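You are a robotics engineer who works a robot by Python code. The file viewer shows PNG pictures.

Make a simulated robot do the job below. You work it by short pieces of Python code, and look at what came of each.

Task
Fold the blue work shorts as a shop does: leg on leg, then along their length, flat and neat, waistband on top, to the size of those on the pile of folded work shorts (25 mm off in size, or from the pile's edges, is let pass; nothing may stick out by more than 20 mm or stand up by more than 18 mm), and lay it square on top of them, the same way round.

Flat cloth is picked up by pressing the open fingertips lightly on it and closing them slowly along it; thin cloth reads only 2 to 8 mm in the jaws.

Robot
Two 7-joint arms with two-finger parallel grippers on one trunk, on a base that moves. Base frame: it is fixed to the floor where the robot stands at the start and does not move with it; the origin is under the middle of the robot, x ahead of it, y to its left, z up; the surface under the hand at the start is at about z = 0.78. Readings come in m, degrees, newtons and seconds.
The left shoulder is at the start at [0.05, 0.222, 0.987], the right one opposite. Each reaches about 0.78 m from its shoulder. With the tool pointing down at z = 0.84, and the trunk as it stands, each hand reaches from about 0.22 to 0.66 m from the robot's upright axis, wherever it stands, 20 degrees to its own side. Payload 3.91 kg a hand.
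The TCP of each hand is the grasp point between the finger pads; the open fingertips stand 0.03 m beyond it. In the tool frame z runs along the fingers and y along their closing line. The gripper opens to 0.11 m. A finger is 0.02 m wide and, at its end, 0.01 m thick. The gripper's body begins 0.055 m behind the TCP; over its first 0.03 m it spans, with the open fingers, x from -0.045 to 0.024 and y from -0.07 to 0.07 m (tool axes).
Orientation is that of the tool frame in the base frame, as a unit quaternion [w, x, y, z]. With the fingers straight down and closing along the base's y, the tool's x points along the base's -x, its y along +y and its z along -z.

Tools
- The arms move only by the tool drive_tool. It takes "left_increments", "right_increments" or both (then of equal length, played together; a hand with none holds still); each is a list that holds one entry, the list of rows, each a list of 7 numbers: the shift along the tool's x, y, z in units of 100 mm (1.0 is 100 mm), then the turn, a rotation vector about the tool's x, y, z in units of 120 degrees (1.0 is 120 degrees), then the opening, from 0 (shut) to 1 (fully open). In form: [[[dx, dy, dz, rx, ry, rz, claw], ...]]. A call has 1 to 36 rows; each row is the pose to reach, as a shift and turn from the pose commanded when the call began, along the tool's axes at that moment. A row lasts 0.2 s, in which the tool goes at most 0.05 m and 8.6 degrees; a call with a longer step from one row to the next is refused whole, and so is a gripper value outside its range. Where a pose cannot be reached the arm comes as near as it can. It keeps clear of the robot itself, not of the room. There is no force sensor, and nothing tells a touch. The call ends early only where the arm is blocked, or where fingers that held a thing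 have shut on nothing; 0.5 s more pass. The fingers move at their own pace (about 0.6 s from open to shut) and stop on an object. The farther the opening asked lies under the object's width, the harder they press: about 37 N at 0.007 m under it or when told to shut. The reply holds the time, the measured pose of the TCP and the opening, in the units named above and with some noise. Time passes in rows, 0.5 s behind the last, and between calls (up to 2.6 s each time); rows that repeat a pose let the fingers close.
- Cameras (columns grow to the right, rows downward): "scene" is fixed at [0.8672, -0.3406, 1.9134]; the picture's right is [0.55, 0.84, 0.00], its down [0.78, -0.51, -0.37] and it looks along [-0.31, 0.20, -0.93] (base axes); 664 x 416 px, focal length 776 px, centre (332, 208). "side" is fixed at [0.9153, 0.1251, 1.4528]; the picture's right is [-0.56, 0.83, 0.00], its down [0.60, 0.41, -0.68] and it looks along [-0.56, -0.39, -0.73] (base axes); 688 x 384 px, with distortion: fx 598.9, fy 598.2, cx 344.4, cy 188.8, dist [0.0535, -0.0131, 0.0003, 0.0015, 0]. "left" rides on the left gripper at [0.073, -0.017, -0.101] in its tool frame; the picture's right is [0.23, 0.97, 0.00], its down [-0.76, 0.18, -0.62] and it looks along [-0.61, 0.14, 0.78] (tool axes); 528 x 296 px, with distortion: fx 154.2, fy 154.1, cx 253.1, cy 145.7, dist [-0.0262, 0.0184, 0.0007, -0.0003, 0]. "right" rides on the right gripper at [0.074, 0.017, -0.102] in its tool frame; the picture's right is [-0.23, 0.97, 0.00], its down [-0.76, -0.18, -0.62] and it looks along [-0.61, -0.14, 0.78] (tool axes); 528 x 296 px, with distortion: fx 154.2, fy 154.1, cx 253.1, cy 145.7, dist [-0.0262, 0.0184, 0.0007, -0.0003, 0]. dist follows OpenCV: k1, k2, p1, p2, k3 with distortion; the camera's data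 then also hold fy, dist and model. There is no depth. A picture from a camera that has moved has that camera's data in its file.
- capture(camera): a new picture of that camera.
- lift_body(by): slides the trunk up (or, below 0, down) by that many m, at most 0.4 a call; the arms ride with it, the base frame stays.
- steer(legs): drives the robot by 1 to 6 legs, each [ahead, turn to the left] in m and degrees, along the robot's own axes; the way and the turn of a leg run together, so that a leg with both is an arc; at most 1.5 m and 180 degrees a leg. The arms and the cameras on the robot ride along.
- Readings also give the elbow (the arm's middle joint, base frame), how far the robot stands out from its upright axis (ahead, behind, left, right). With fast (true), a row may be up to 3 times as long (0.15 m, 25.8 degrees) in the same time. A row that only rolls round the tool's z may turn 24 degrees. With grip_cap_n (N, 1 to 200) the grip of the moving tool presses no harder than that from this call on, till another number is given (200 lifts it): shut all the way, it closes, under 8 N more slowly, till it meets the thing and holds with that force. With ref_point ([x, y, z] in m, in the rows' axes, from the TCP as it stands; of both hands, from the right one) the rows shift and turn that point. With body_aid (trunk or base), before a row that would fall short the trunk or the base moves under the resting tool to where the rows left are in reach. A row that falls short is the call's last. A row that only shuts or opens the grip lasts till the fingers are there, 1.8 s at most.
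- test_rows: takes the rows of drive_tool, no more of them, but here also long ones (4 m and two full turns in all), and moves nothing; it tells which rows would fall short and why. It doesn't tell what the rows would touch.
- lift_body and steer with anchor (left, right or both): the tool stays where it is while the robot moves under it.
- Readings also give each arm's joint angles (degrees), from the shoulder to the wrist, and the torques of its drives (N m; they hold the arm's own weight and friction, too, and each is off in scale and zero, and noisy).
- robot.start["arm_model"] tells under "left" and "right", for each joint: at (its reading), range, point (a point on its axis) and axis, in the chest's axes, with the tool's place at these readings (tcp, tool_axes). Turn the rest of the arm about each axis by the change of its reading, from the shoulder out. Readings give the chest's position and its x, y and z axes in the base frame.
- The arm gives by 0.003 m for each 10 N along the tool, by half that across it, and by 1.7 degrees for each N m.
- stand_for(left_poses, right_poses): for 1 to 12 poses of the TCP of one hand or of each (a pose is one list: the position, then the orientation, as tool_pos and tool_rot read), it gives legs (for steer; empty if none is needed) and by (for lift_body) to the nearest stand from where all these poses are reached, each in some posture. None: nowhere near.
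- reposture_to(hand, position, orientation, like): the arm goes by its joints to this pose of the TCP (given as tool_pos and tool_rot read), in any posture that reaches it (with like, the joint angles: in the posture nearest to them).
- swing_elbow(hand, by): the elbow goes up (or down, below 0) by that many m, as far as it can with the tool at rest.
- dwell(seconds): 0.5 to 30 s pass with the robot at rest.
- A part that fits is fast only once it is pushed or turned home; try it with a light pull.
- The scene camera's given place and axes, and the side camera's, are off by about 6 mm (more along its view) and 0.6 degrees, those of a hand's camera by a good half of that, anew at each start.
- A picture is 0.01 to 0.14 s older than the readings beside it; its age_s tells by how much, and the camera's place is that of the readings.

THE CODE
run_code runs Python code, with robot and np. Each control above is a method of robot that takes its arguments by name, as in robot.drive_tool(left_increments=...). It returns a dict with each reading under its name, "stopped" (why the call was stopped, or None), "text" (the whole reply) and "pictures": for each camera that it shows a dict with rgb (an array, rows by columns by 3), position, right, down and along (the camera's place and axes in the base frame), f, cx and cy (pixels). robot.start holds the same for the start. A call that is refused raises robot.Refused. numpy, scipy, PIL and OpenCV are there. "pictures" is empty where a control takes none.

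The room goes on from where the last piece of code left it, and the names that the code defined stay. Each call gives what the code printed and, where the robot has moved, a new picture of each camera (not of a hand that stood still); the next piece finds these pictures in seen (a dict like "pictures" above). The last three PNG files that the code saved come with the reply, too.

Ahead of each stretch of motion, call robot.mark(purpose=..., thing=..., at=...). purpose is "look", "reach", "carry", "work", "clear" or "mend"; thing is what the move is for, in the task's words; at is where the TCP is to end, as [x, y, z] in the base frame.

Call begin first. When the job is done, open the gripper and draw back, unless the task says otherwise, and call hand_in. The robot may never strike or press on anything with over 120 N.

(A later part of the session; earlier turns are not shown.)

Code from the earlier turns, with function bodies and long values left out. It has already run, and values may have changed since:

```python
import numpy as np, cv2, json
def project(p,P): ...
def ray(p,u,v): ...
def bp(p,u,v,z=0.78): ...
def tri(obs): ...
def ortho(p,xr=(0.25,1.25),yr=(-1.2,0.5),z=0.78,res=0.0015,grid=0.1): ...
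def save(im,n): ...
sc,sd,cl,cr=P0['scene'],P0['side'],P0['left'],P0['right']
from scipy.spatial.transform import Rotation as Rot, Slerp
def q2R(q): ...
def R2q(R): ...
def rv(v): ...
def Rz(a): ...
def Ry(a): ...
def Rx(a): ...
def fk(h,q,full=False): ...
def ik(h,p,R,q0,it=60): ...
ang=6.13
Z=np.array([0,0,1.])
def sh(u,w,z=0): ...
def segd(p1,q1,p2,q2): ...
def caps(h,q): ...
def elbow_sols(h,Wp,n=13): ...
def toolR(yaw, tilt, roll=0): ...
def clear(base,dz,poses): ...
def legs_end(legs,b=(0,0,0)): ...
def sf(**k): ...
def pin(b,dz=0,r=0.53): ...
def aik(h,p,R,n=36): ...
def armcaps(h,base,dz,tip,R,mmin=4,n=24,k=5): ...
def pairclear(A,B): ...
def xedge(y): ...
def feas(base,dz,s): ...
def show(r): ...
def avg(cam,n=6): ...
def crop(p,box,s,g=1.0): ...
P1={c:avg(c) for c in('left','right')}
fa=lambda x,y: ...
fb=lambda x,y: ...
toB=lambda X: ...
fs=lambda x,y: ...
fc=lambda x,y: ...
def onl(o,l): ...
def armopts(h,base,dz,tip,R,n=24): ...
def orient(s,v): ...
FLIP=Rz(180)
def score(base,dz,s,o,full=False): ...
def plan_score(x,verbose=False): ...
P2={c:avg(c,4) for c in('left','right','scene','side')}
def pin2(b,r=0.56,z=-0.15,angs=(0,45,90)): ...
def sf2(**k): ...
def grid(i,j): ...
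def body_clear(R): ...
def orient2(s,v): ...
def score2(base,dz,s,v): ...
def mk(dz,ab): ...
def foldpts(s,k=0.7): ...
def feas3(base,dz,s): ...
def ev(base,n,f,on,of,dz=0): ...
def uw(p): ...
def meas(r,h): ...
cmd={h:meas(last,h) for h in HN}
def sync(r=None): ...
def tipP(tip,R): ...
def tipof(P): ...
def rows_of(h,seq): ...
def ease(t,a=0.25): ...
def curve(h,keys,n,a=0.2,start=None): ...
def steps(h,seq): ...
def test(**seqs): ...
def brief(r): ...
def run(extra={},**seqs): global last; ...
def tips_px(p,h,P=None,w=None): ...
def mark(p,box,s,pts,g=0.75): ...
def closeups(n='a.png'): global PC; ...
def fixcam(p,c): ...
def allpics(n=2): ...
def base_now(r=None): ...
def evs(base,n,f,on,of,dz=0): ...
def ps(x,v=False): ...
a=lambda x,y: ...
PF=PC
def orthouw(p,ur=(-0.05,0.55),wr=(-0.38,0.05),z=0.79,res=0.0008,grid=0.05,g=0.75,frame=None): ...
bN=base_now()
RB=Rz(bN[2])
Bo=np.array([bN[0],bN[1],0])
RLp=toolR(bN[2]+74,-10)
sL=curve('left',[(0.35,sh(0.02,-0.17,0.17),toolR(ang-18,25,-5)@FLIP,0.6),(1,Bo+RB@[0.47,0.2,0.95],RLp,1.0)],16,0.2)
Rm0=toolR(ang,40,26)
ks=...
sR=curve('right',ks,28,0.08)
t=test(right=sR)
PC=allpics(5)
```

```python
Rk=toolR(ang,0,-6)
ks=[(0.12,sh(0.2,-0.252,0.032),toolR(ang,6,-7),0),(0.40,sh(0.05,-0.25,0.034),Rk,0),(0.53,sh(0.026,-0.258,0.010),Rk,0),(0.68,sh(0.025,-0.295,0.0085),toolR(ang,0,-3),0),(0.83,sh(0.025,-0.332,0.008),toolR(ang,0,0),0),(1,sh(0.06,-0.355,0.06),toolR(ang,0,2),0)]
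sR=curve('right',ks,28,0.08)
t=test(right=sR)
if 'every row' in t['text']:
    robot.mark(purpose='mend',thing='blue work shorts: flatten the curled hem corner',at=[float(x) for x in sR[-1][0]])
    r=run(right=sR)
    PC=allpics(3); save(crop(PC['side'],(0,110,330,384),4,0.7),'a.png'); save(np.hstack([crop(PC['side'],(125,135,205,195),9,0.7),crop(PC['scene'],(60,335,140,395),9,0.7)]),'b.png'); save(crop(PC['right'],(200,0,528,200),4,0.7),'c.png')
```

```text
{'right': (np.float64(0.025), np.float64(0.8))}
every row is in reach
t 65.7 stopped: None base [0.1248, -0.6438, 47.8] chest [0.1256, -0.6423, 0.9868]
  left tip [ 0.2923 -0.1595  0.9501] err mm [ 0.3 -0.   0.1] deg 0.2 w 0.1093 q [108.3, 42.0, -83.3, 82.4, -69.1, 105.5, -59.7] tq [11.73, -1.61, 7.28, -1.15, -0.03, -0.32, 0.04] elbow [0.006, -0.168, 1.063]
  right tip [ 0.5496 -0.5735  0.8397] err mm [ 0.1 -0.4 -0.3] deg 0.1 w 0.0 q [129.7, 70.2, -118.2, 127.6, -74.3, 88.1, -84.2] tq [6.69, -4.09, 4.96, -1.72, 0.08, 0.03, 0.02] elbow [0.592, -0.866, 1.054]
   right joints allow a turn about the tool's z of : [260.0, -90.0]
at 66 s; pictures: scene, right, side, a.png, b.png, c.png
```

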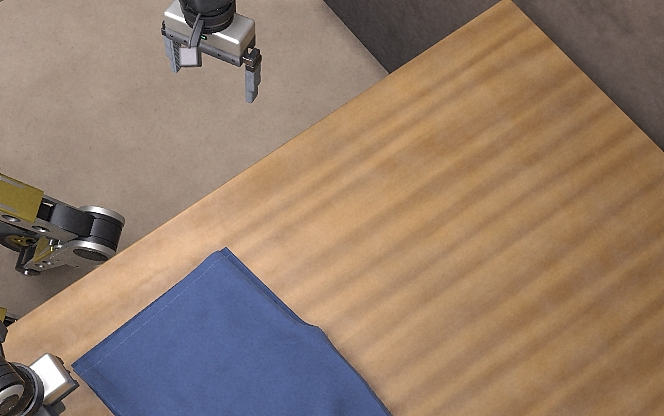

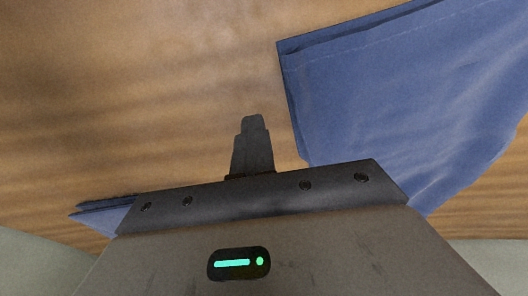

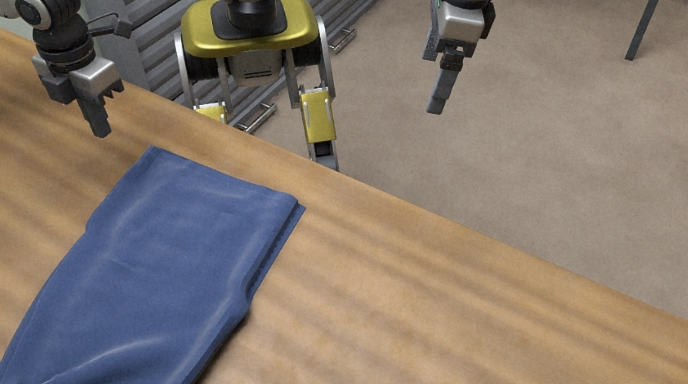

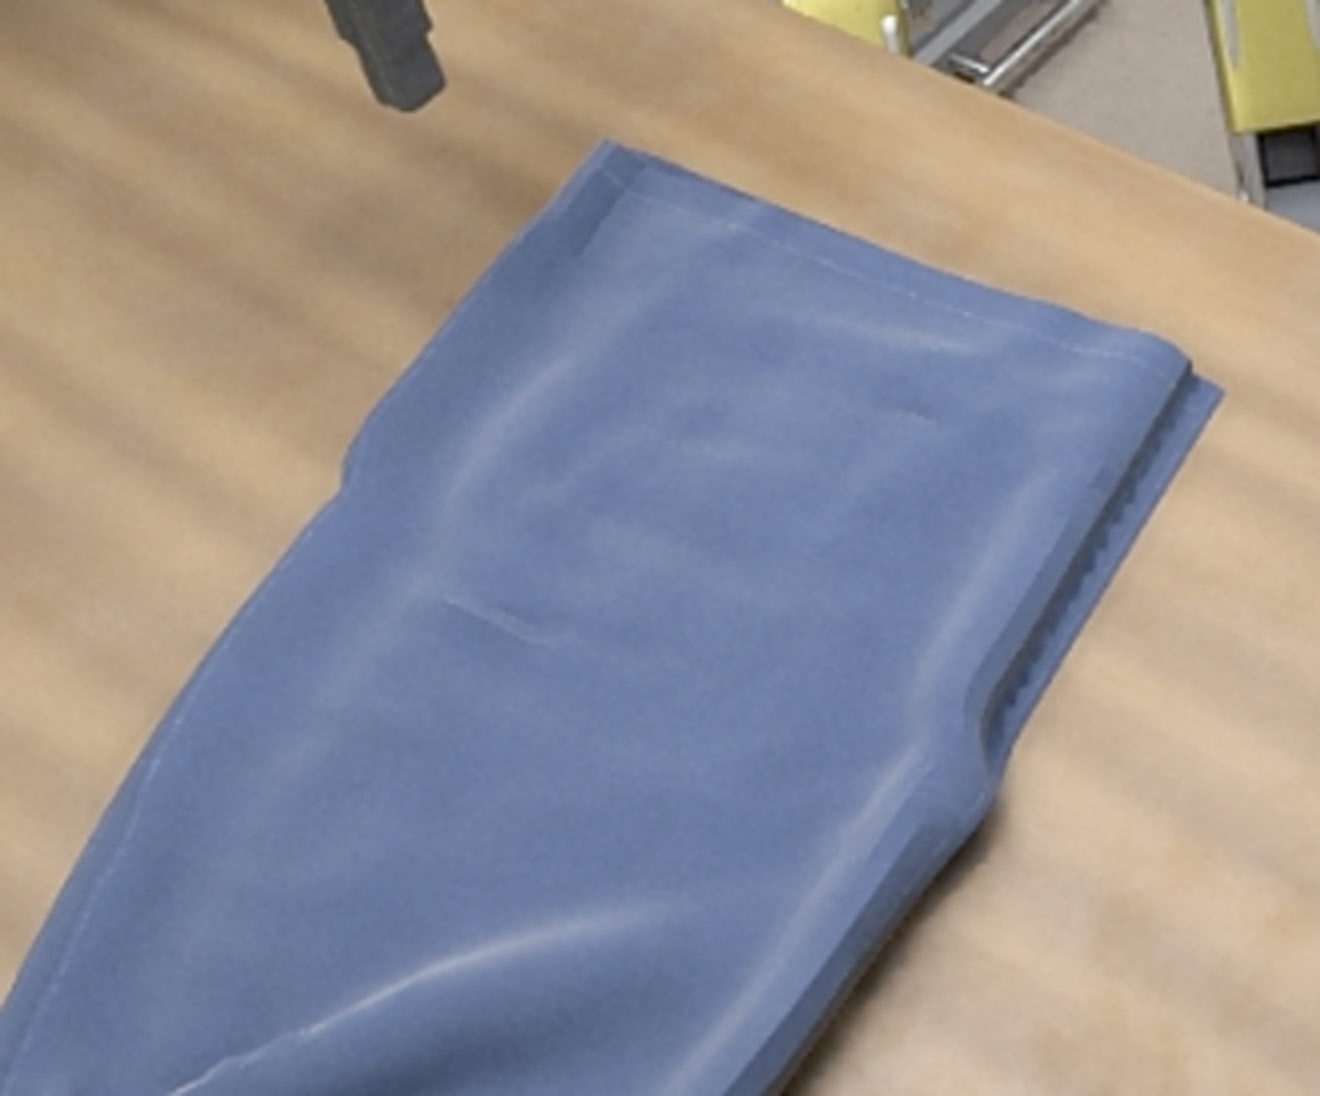

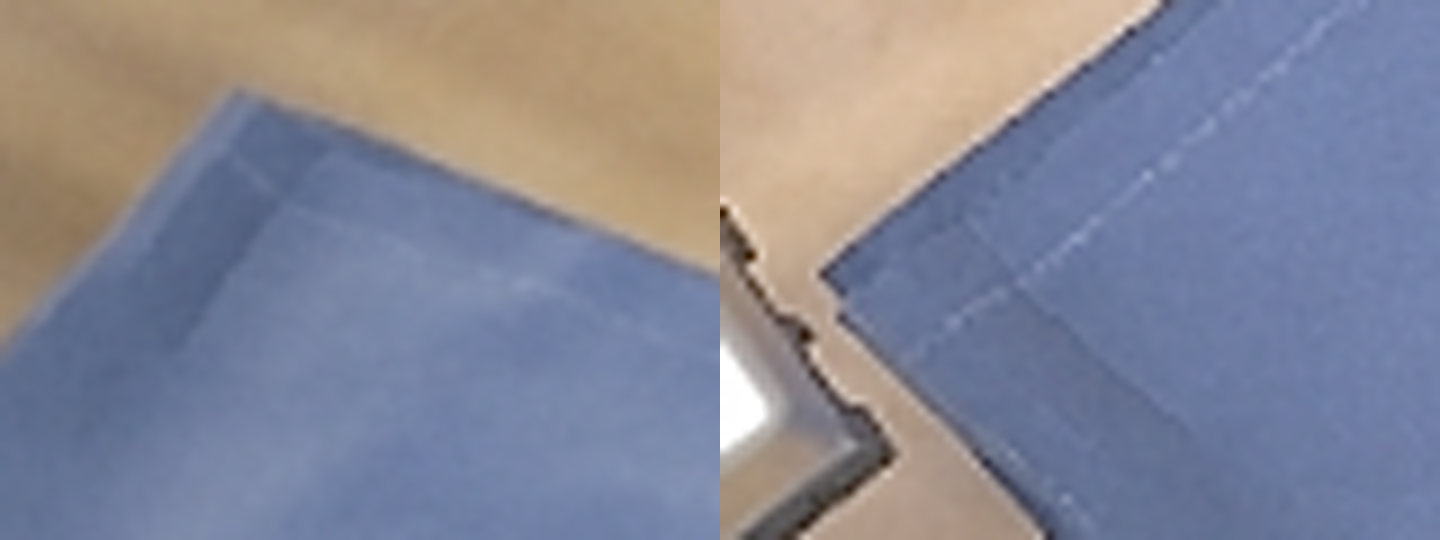

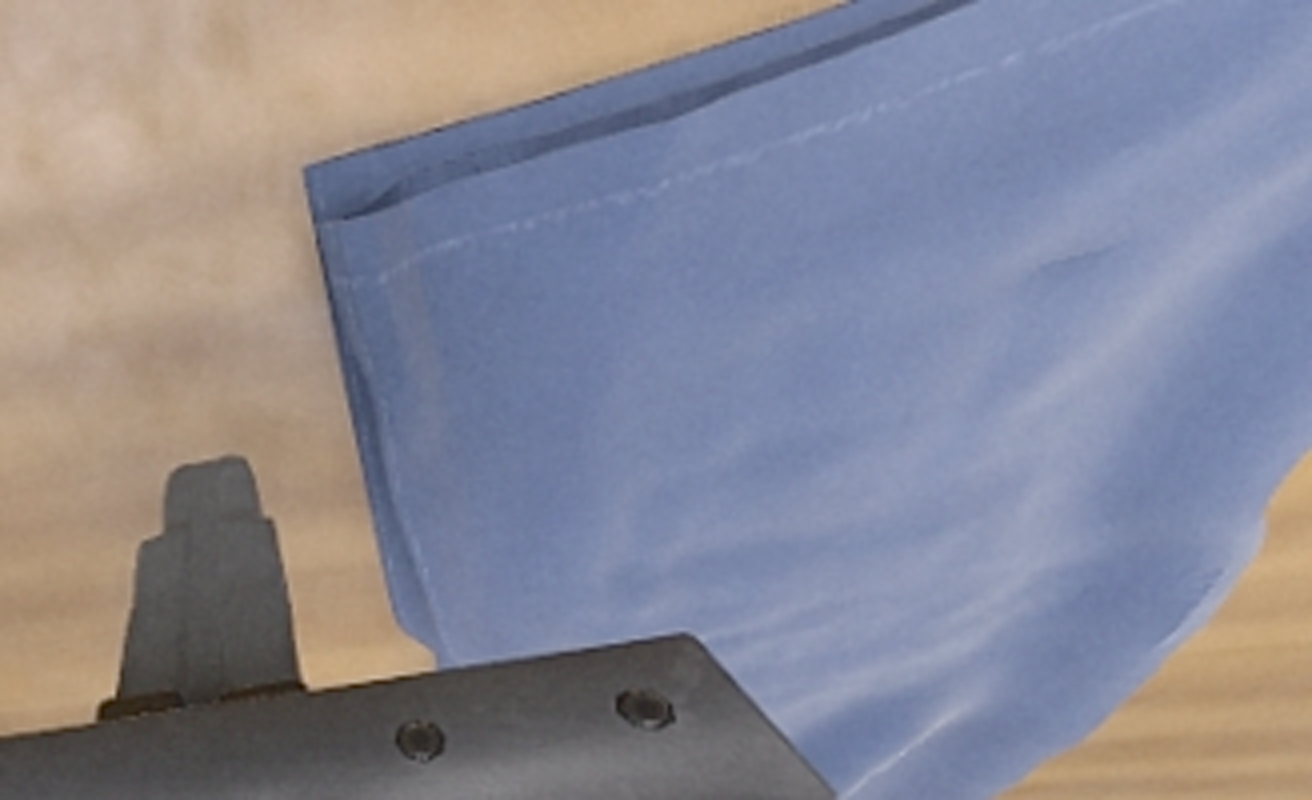

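```python
legs=[[-0.075,-16],[0.158,-11]]
print(legs_end(legs,base_now()))
robot.mark(purpose='reach',thing='blue work shorts: cross fold line',at=[0.57,-0.27,0.98])
r=robot.steer(legs=legs); last=r; sync(); brief(r); print(base_now())
```

```text
[ 0.21  -0.62  20.939]
t 68.2 stopped: None base [0.2113, -0.6189, 20.6] chest [0.2093, -0.6213, 0.9868]
  left tip [ 0.5783 -0.2684  0.95  ] err mm [0. 0. 0.] deg 0.0 w 0.1093 q [108.3, 42.0, -83.3, 82.4, -69.1, 105.5, -59.6] tq [11.84, -1.52, 7.41, -1.47, -0.05, -0.36, 0.04] elbow [0.32, -0.145, 1.063]
  right tip [ 0.6181 -0.7543  0.8388] err mm [0. 0. 0.] deg 0.0 w 0.0 q [129.5, 70.4, -118.2, 127.7, -74.5, 88.0, -84.2] tq [7.05, -3.59, 4.95, -1.57, 0.01, -0.03, -0.03] elbow [0.521, -1.034, 1.054]
(0.2093, -0.6213, 20.712958938516934)
at 68 s; pictures: scene, right, left, side
```

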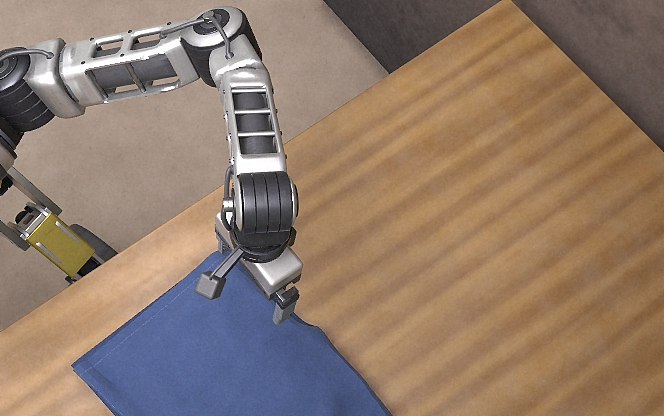

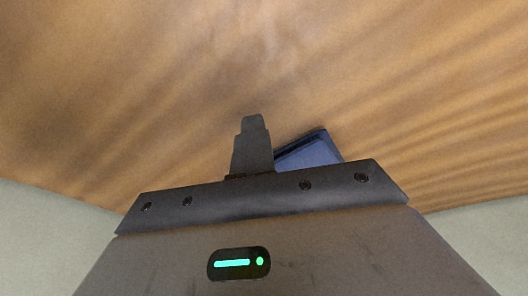

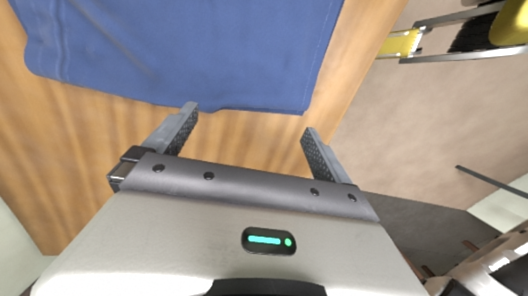

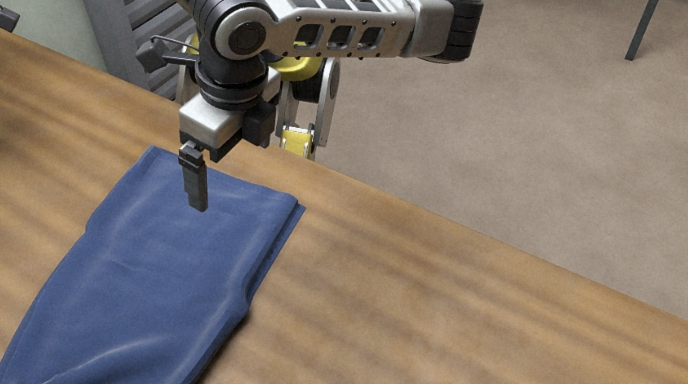

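```python
Pm=PC
P5=allpics(5)
save(np.vstack([crop(P5['right'],(260,115,360,180),12,0.7),crop(Pm['right'],(60,185,160,245),12,0.7)]),'a.png')
save(np.hstack([crop(P2['right'],(0,0,80,95),9,0.7),crop(PF['right'],(0,120,105,215),9,0.7)]),'b.png')
save(np.hstack([orthouw(P5[c],z=0.79) for c in ('side','scene','left')]),'c.png')
```

```text
at 68 s; pictures: a.png, b.png, c.png
```

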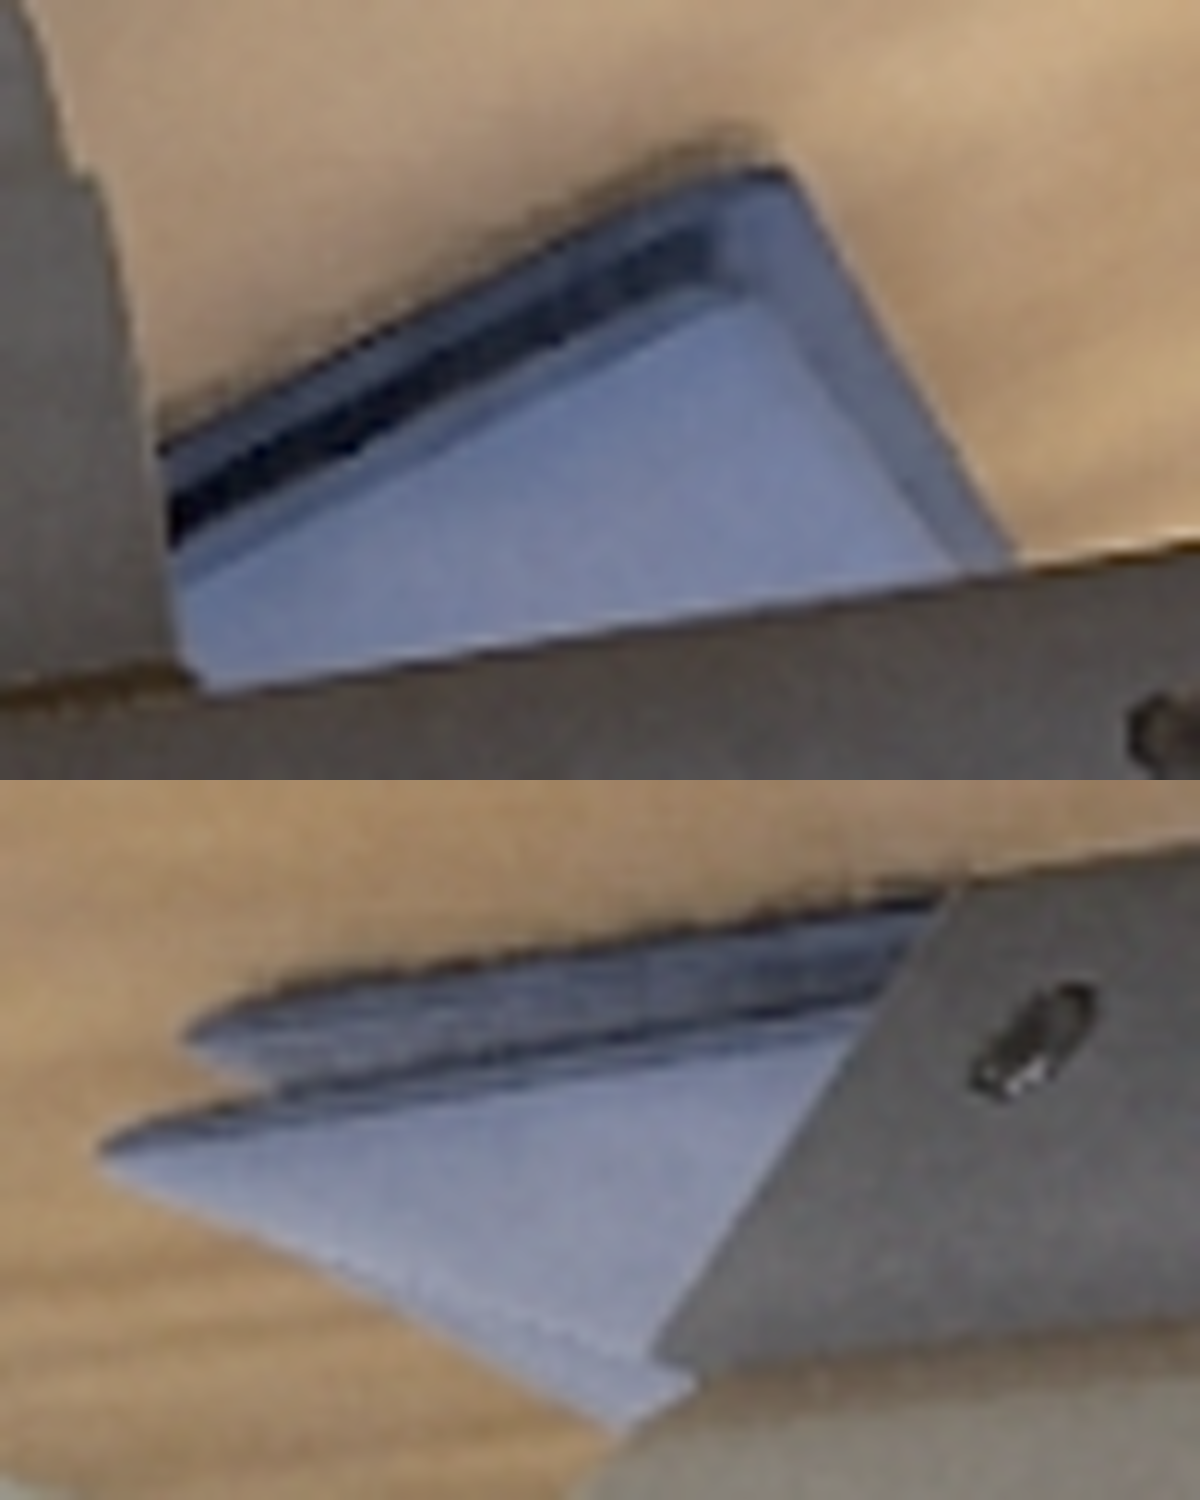

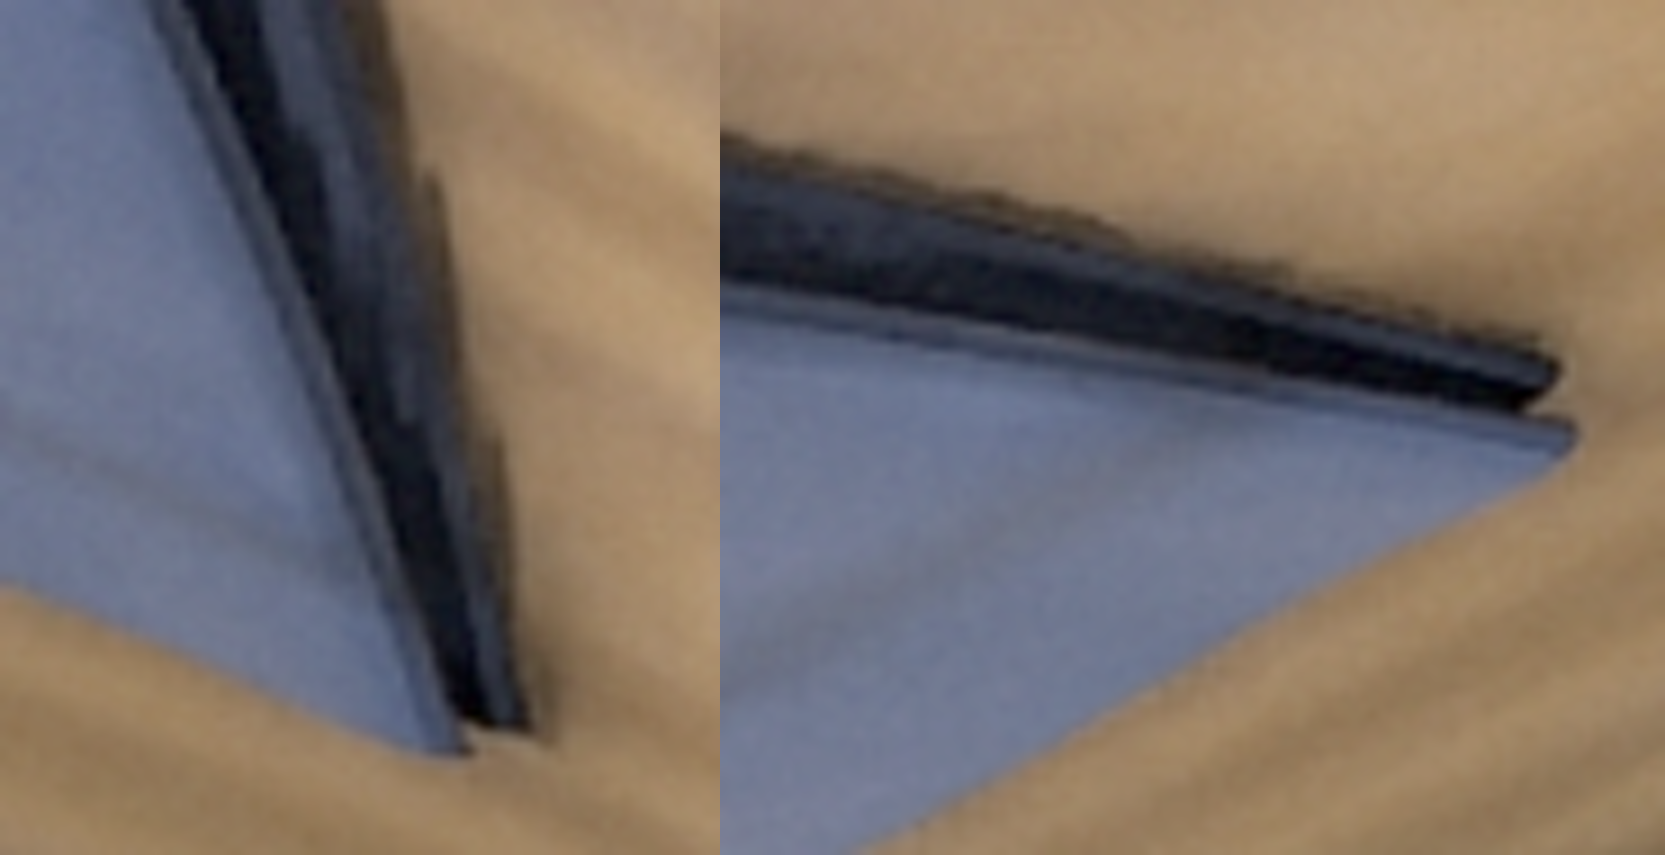

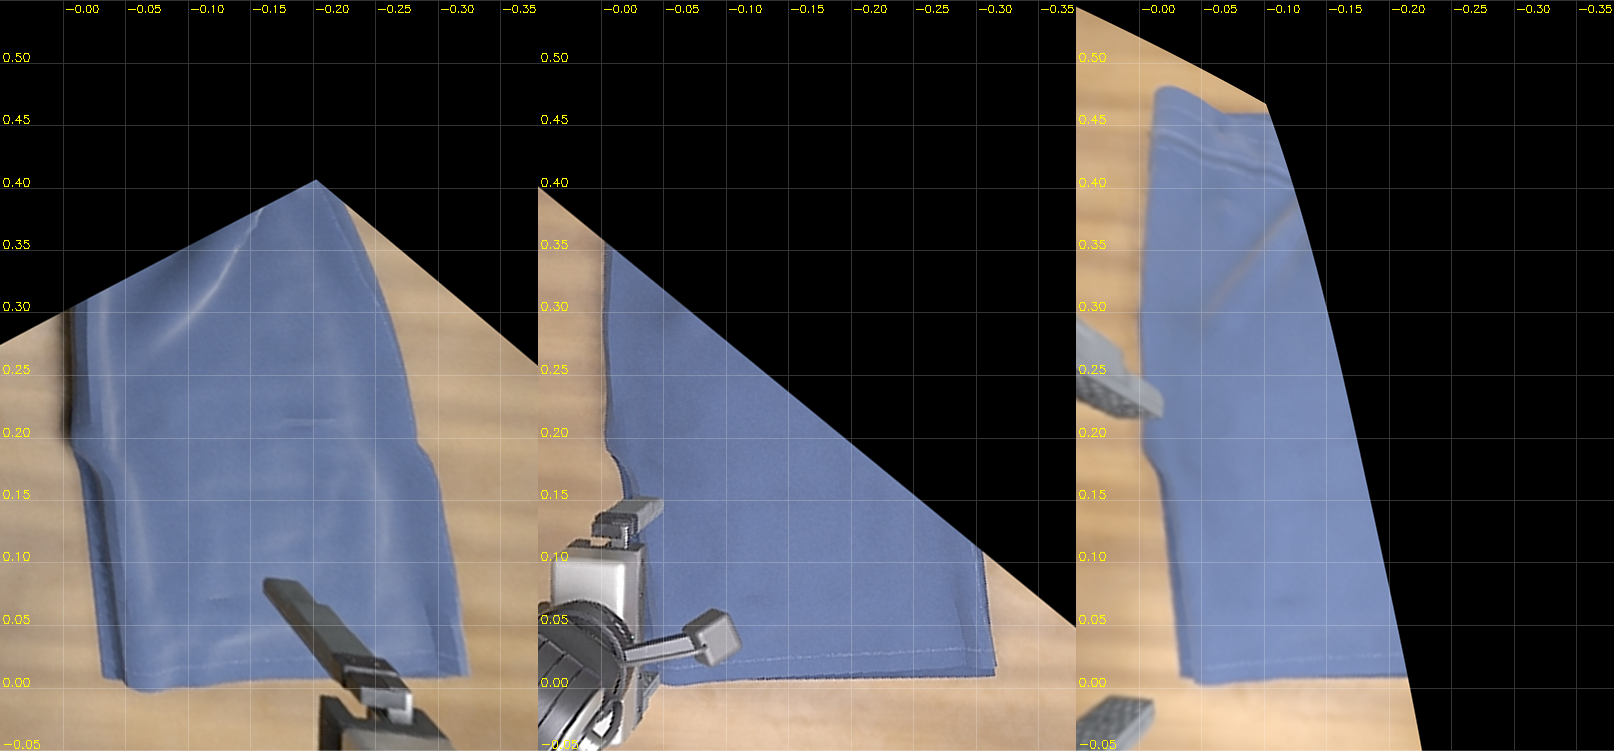

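```python
f5=lambda x,y:(P5['right'],260+(x+0.5)/12-0.5,115+(y+0.5)/12-0.5)
fm=lambda x,y:(Pm['right'],60+(x+0.5)/12-0.5,185+(y-780+0.5)/12-0.5)
f2=lambda x,y:(P2['right'],(x+0.5)/9-0.5,(y+0.5)/9-0.5)
fF=lambda x,y:(PF['right'],(x-720+0.5)/9-0.5,120+(y+0.5)/9-0.5)
for n,o in {'top NL':[f5(752,298),fa(985,187),fb(635,298)],'low NL':[f5(792,172),fa(1020,152),fb(738,305)],
 'top NR':[fm(98,1158),fa(140,358),(cr,324/3,603/3)],'low NR':[fm(184,1042),fa(178,300)],
 'top FL':[f2(450,752),fF(1572,448)],'low FL':[f2(520,722),fF(1558,368)]}.items():
    X,r_=tri(o); print(n,X.round(4),r_)
for z in (0.795,0.80,0.805): print(z,'FL',bp(*f2(450,752),z).round(4),bp(*fF(1572,448),z).round(4),'WR',bp(*fb(412,888),z).round(4),'hem',bp(*fa(385,755),z-0.005).round(4))
save(np.hstack([ortho(p,(0.3,1.2),(-1.35,-0.6),z=0.78,res=0.0015,grid=0.1) for p in (P1['right'],P5['right'])]+[ortho(PF['left'],(-0.3,0.6),(-1.35,-0.6),z=0.0,res=0.0015,grid=0.1)]),'a.png')
```

```text
top NL [ 0.7133 -0.7021  0.7987] [array([-1.2, -1.4]), array([0.7, 0.5]), array([-0.9,  0.3])]
low NL [ 0.7135 -0.6901  0.7811] [array([-1.2, -1.6]), array([0.6, 1.1]), array([-0.9, -0.2])]
top NR [ 0.7285 -0.9664  0.8003] [array([ 0.7, -1.7]), array([ 0. , -0.3]), array([-0.2,  1. ])]
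low NR [ 0.7158 -0.9506  0.7925] [array([-0.2, -0.1]), array([0.1, 0.1])]
top FL [ 0.9778 -0.6831  0.7881] [array([-0.1,  0.6]), array([-0.9, -0.5])]
low FL [ 1.0069 -0.7122  0.7375] [array([-0.3,  0.4]), array([-0.6, -0.5])]
0.795 FL [ 0.9692 -0.6769  0.795 ] [ 0.9726 -0.6767  0.795 ] WR [ 0.9887 -0.8536  0.795 ] hem [ 0.9342 -0.9687  0.79  ]
0.8 FL [ 0.9644 -0.6727  0.8   ] [ 0.9676 -0.6718  0.8   ] WR [ 0.982 -0.847  0.8  ] hem [ 0.9286 -0.965   0.795 ]
0.805 FL [ 0.9595 -0.6684  0.805 ] [ 0.9625 -0.6669  0.805 ] WR [ 0.9754 -0.8405  0.805 ] hem [ 0.9229 -0.9614  0.8   ]
at 68 s; pictures: a.png
```

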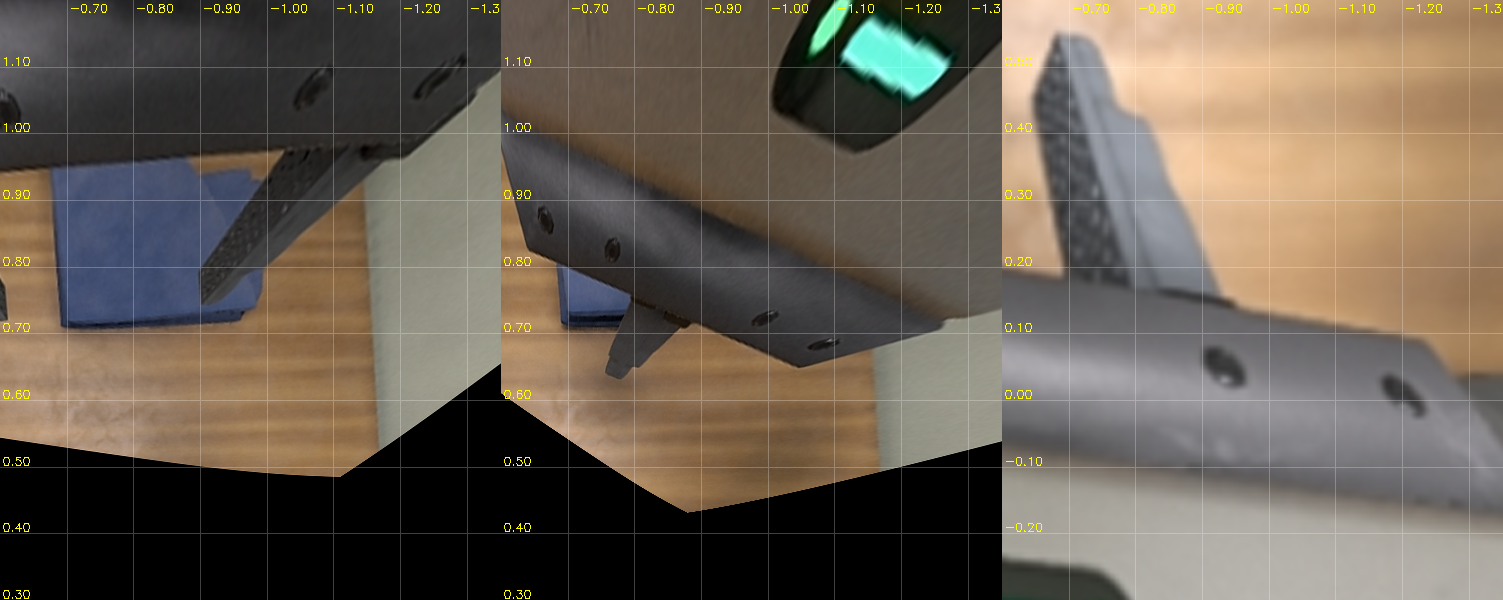

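```python
pang=4.7; PU=Rz(pang)@[1,0,0]; PW=Rz(pang)@[0,1,0]
PO=np.array([0.709,-0.693,0.78])   # near-left corner of the pile
def pl(u,w,z=0): return PO+u*PU+w*PW+z*Z
for n,X in {'NL':(0.712,-0.702),'NR':(0.728,-0.966),'FL':(0.966,-0.672),'WR':(0.982,-0.847),'hem':(0.929,-0.965),'lNL':(0.709,-0.691),'lNR':(0.716,-0.951)}.items():
    d=np.r_[X,0.78]-PO; print(n,round(d@PU,3),round(d@PW,3))
def Rpk(h,a,t=0,lean=15,yaw=0):
    sg=1 if h=='left' else -1
    return Rz(a+yaw)@Ry(-t)@toolR(90*sg,-lean)
def track(h,base,dz,poses,q):
    Rb=Rz(base[2]); t=np.array([base[0],base[1],0.9874+dz]); out=[]
    for tip,R in poses:
        p=Rb.T@(tip-0.03*R[:,2]-t); Rr=Rb.T@R; so=aik(h,p,Rr,72)
        if so is None: out.append(None); continue
        Q,E,mg=so; cost=np.linalg.norm(Q-q,axis=1)+np.where(mg<8,300,0)
        i=np.argmin(cost); q=Q[i]; out.append((q.round().astype(int).tolist(),(Rb@E[i]+t).round(2).tolist(),round(mg[i])))
    return out,q
bN=base_now()
bP=(0.24,-0.618,-8)
for h,w in (('left',-0.052),('right',-0.24)):
    q=np.array(last[h+'_joint angles'])
    o,q=track(h,bN,0,[(sh(0.21,w,z),Rpk(h,ang,t)) for z,t in ((0.06,0),(0.01,0),(0.15,15),(0.33,45))],q)
    print(h,'pick'); [print('  ',x) for x in o]
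    o,q=track(h,bP,0,[(pl(u,w+0.003,z),Rpk(h,pang,t)) for u,z,t in ((0.1,0.33,50),(0.2,0.32,70),(0.285,0.30,80),(0.2,0.21,75),(0.1,0.11,68),(0.02,0.04,60),(-0.04,0.07,55))],q)
    print(h,'place'); [print('  ',x) for x in o]
```

```text
NL 0.002 -0.009
NR -0.003 -0.274
FL 0.258 -0.0
WR 0.259 -0.176
hem 0.197 -0.289
lNL 0.0 0.002
lNR -0.014 -0.258
left pick
   ([94, 31, -84, 61, -76, 95, -73], [0.38, -0.17, 1.01], 20)
   ([89, 32, -84, 62, -79, 90, -74], [0.37, -0.17, 0.98], 25)
   ([101, 39, -78, 74, -78, 90, -69], [0.34, -0.15, 1.04], 25)
   ([112, 45, -68, 82, -84, 82, -67], [0.3, -0.14, 1.08], 33)
left place
   ([121, 6, -82, 69, -109, 83, -19], [0.57, -0.43, 1.14], 29)
   ([116, 6, -94, 66, -129, 63, -17], [0.59, -0.43, 1.12], 29)
   ([108, 1, -99, 47, -141, 46, -16], [0.6, -0.46, 1.08], 23)
   ([105, 10, -100, 79, -150, 64, 2], [0.61, -0.41, 1.06], 14)
   ([100, 10, -104, 99, -153, 79, 16], [0.62, -0.41, 1.03], 11)
   ([92, 7, -104, 109, -153, 89, 24], [0.62, -0.43, 0.99], 11)
   ([93, 5, -95, 116, -144, 100, 24], [0.62, -0.44, 1.0], 15)
right pick
   ([112, 16, -112, 78, -60, 66, -20], [0.61, -0.77, 1.09], 35)
   ([108, 16, -114, 80, -64, 61, -19], [0.62, -0.77, 1.07], 33)
   ([126, 16, -111, 86, -67, 67, -13], [0.58, -0.79, 1.15], 36)
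   ([145, 14, -106, 87, -80, 72, -10], [0.52, -0.8, 1.22], 25)
right place
   ([126, 43, -98, 68, -67, 63, -83], [0.42, -1.06, 1.12], 44)
   ([113, 37, -94, 59, -71, 37, -93], [0.46, -1.04, 1.08], 53)
   ([100, 17, -76, 24, -61, 33, -127], [0.53, -0.95, 1.04], 22)
   ([98, 45, -91, 73, -88, 20, -84], [0.45, -1.07, 1.02], 56)
   ([86, 63, -89, 100, -115, 21, -59], [0.38, -1.12, 0.98], 44)
   ([84, 74, -96, 114, -122, 22, -51], [0.32, -1.14, 0.98], 30)
   ([76, 84, -79, 125, -108, 34, -61], [0.27, -1.14, 0.98], 19)
at 68 s; pictures: none, as the robot has not moved
```

```python
RpL,RpR=Rpk('left',ang),Rpk('right',ang)
uF=0.210; wL,wR=-0.052,-0.240
sL=curve('left',[(1,sh(uF,wL,0.05),RpL,0.73)],15,0.25)
sR=curve('right',[(0.45,sh(0.17,-0.39,0.105),Slerp([0,1],Rot.from_matrix([cmd['right'][1],RpR]))(0.5).as_matrix(),0.5),(1,sh(uF,wR,0.05),RpR,0.73)],15,0.2)
t=test(left=sL,right=sR)
if 'every row' in t['text']:
    robot.mark(purpose='reach',thing='blue work shorts: both ends of the cross fold line',at=[float(x) for x in sR[-1][0]])
    r=run(left=sL,right=sR)
```

```text
{'left': (np.float64(0.013), np.float64(0.5)), 'right': (np.float64(0.033), np.float64(5.9))}
every row is in reach
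t 71.8 stopped: None base [0.2099, -0.6217, 20.9] chest [0.2097, -0.621, 0.9868]
  left tip [ 0.6671 -0.2557  0.8297] err mm [ 0.8  0.1 -0.3] deg 0.4 w 0.0805 q [94.2, 31.4, -86.3, 61.2, -75.3, 92.8, -73.7] tq [13.98, -0.24, 7.12, -0.23, 0.08, -0.32, 0.07] elbow [0.376, -0.173, 1.008]
  right tip [ 0.6868 -0.442   0.8297] err mm [ 0.2  0.7 -0.3] deg 0.3 w 0.0808 q [113.6, 14.7, -115.3, 78.8, -58.0, 63.3, -21.2] tq [13.63, 1.43, 5.23, -2.41, 0.09, -0.23, -0.07] elbow [0.609, -0.77, 1.096]
   left joints allow a turn about the tool's z of : [100.0, -250.0]
   right joints allow a turn about the tool's z of : [210.0, -150.0]
at 72 s; pictures: scene, right, left, side
```

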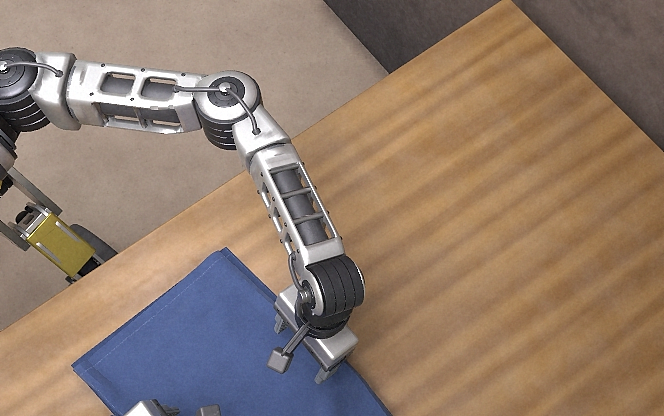

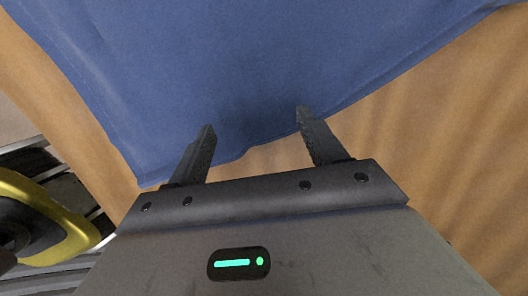

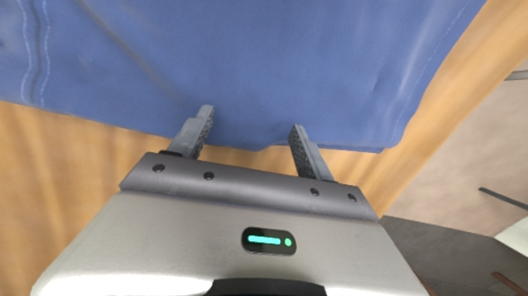

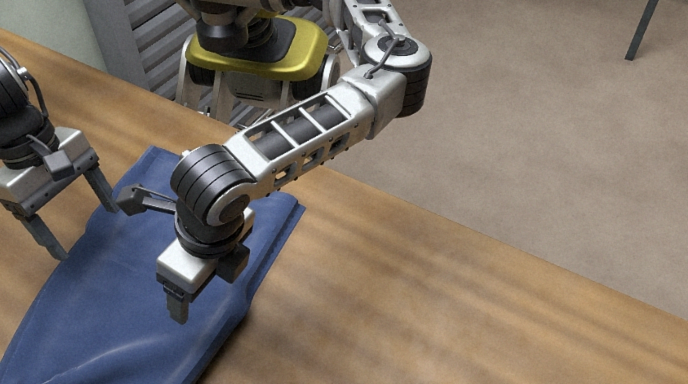

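```python
P6=allpics(4)
def dots(im,pts,ur=(-0.05,0.55),wr=(-0.38,0.05),res=0.0008):
    for u,w in pts: cv2.circle(im,(int((wr[1]-w)/res),int((ur[1]-u)/res)),4,(255,0,0),-1)
    return im
pts=[(uF+s*0.045,w) for s in(-1,1) for w in(wL+0.01,wL-0.01,wR+0.01,wR-0.01)]
save(np.hstack([dots(orthouw(P6[c],z=0.79,g=0.65),pts) for c in ('left','right')]),'c.png')
```

```text
at 72 s; pictures: c.png
```

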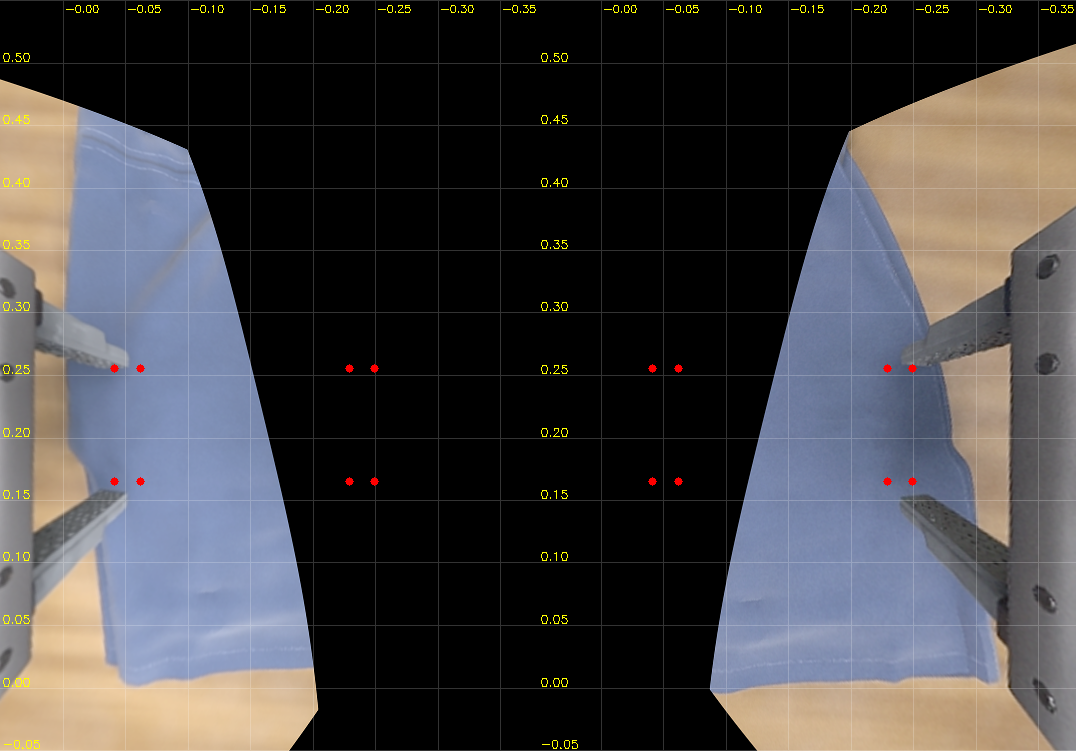

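```python
wR=-0.237
sL=curve('left',[(1,sh(uF,wL,0.004),RpL,0.73)],6,0.35); sR=curve('right',[(1,sh(uF,wR,0.004),RpR,0.73)],6,0.35)
robot.mark(purpose='reach',thing='blue work shorts: both ends of the cross fold line',at=[float(x) for x in sR[-1][0]])
r=run(left=sL,right=sR)
```

```text
t 73.7 stopped: None base [0.2099, -0.6217, 20.9] chest [0.2092, -0.6214, 0.9869]
  left tip [ 0.6667 -0.2556  0.7865] err mm [0.3 0.2 2.5] deg 0.4 w 0.0805 q [89.8, 32.1, -87.1, 62.5, -77.1, 88.3, -74.4] tq [12.06, -0.78, 5.66, -0.31, -0.13, -0.17, 0.02] elbow [0.374, -0.17, 0.987]
  right tip [ 0.6865 -0.4393  0.7868] err mm [0.2 0.3 2.8] deg 0.5 w 0.0798 q [109.4, 14.1, -117.2, 79.4, -61.3, 58.5, -20.4] tq [10.12, 0.49, 3.99, -1.48, 0.1, -0.04, -0.08] elbow [0.616, -0.764, 1.076]
   left joints allow a turn about the tool's z of : [90.0, -250.0]
   right joints allow a turn about the tool's z of : [210.0, -150.0]
at 74 s; pictures: scene, right, left, side
```

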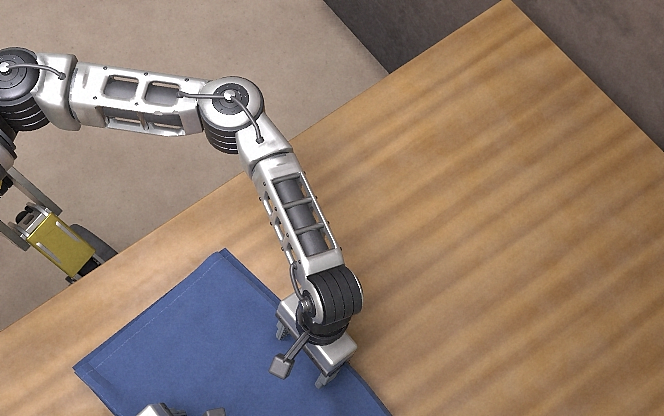

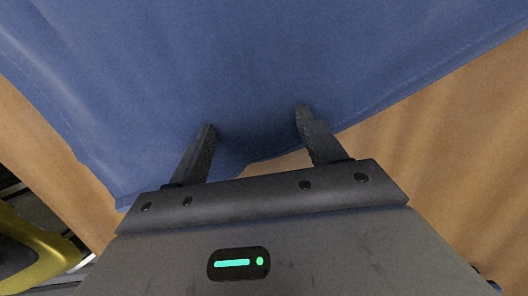

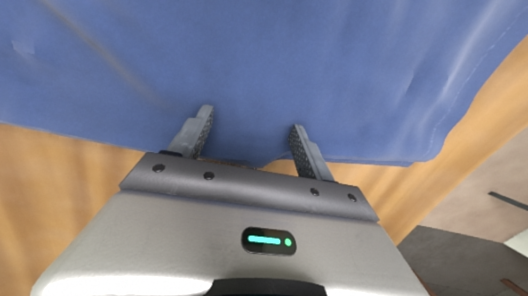

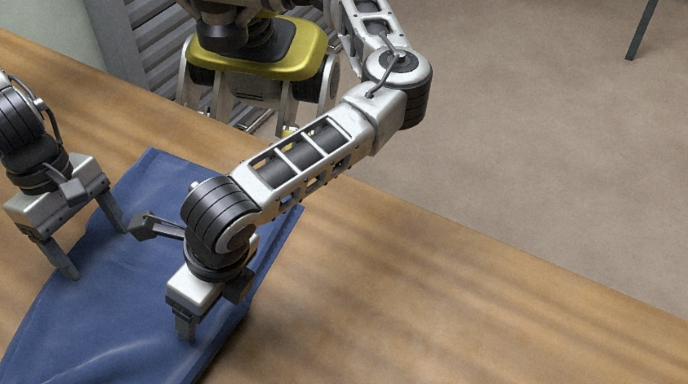

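```python
sL=curve('left',[(1,sh(uF,wL,0.004),RpL,0.36)],8,0); sR=curve('right',[(1,sh(uF,wR,0.004),RpR,0.36)],8,0)
robot.mark(purpose='reach',thing='blue work shorts: gather the cross fold',at=[float(x) for x in sR[-1][0]])
r=run(left=sL,right=sR)
PC=allpics(2)
save(np.hstack([orthouw(PC[c],z=0.79,g=0.65) for c in ('scene','side')]),'c.png')
save(np.vstack([crop(PC['left'],(100,40,460,190),4,0.7),crop(PC['right'],(90,60,450,220),4,0.6)]),'a.png')
```

```text
t 76.3 stopped: None base [0.2099, -0.6217, 20.9] chest [0.2091, -0.6213, 0.9868]
  left tip [ 0.6666 -0.2559  0.7867] err mm [-0.  -0.1  2.7] deg 0.5 w 0.0381 q [89.8, 32.5, -87.0, 63.1, -77.1, 87.8, -73.8] tq [12.05, 0.12, 6.08, -0.15, -0.21, -0.3, 0.09] elbow [0.372, -0.169, 0.987]
  right tip [ 0.6864 -0.4388  0.7868] err mm [0.3 0.6 2.7] deg 0.5 w 0.0388 q [109.2, 14.2, -117.0, 79.3, -61.2, 58.5, -20.7] tq [10.73, 1.28, 3.69, -1.89, -0.25, -0.03, -0.07] elbow [0.616, -0.764, 1.075]
   left joints allow a turn about the tool's z of : [90.0, -250.0]
   right joints allow a turn about the tool's z of : [210.0, -150.0]
at 76 s; pictures: scene, right, left, side, c.png, a.png
```

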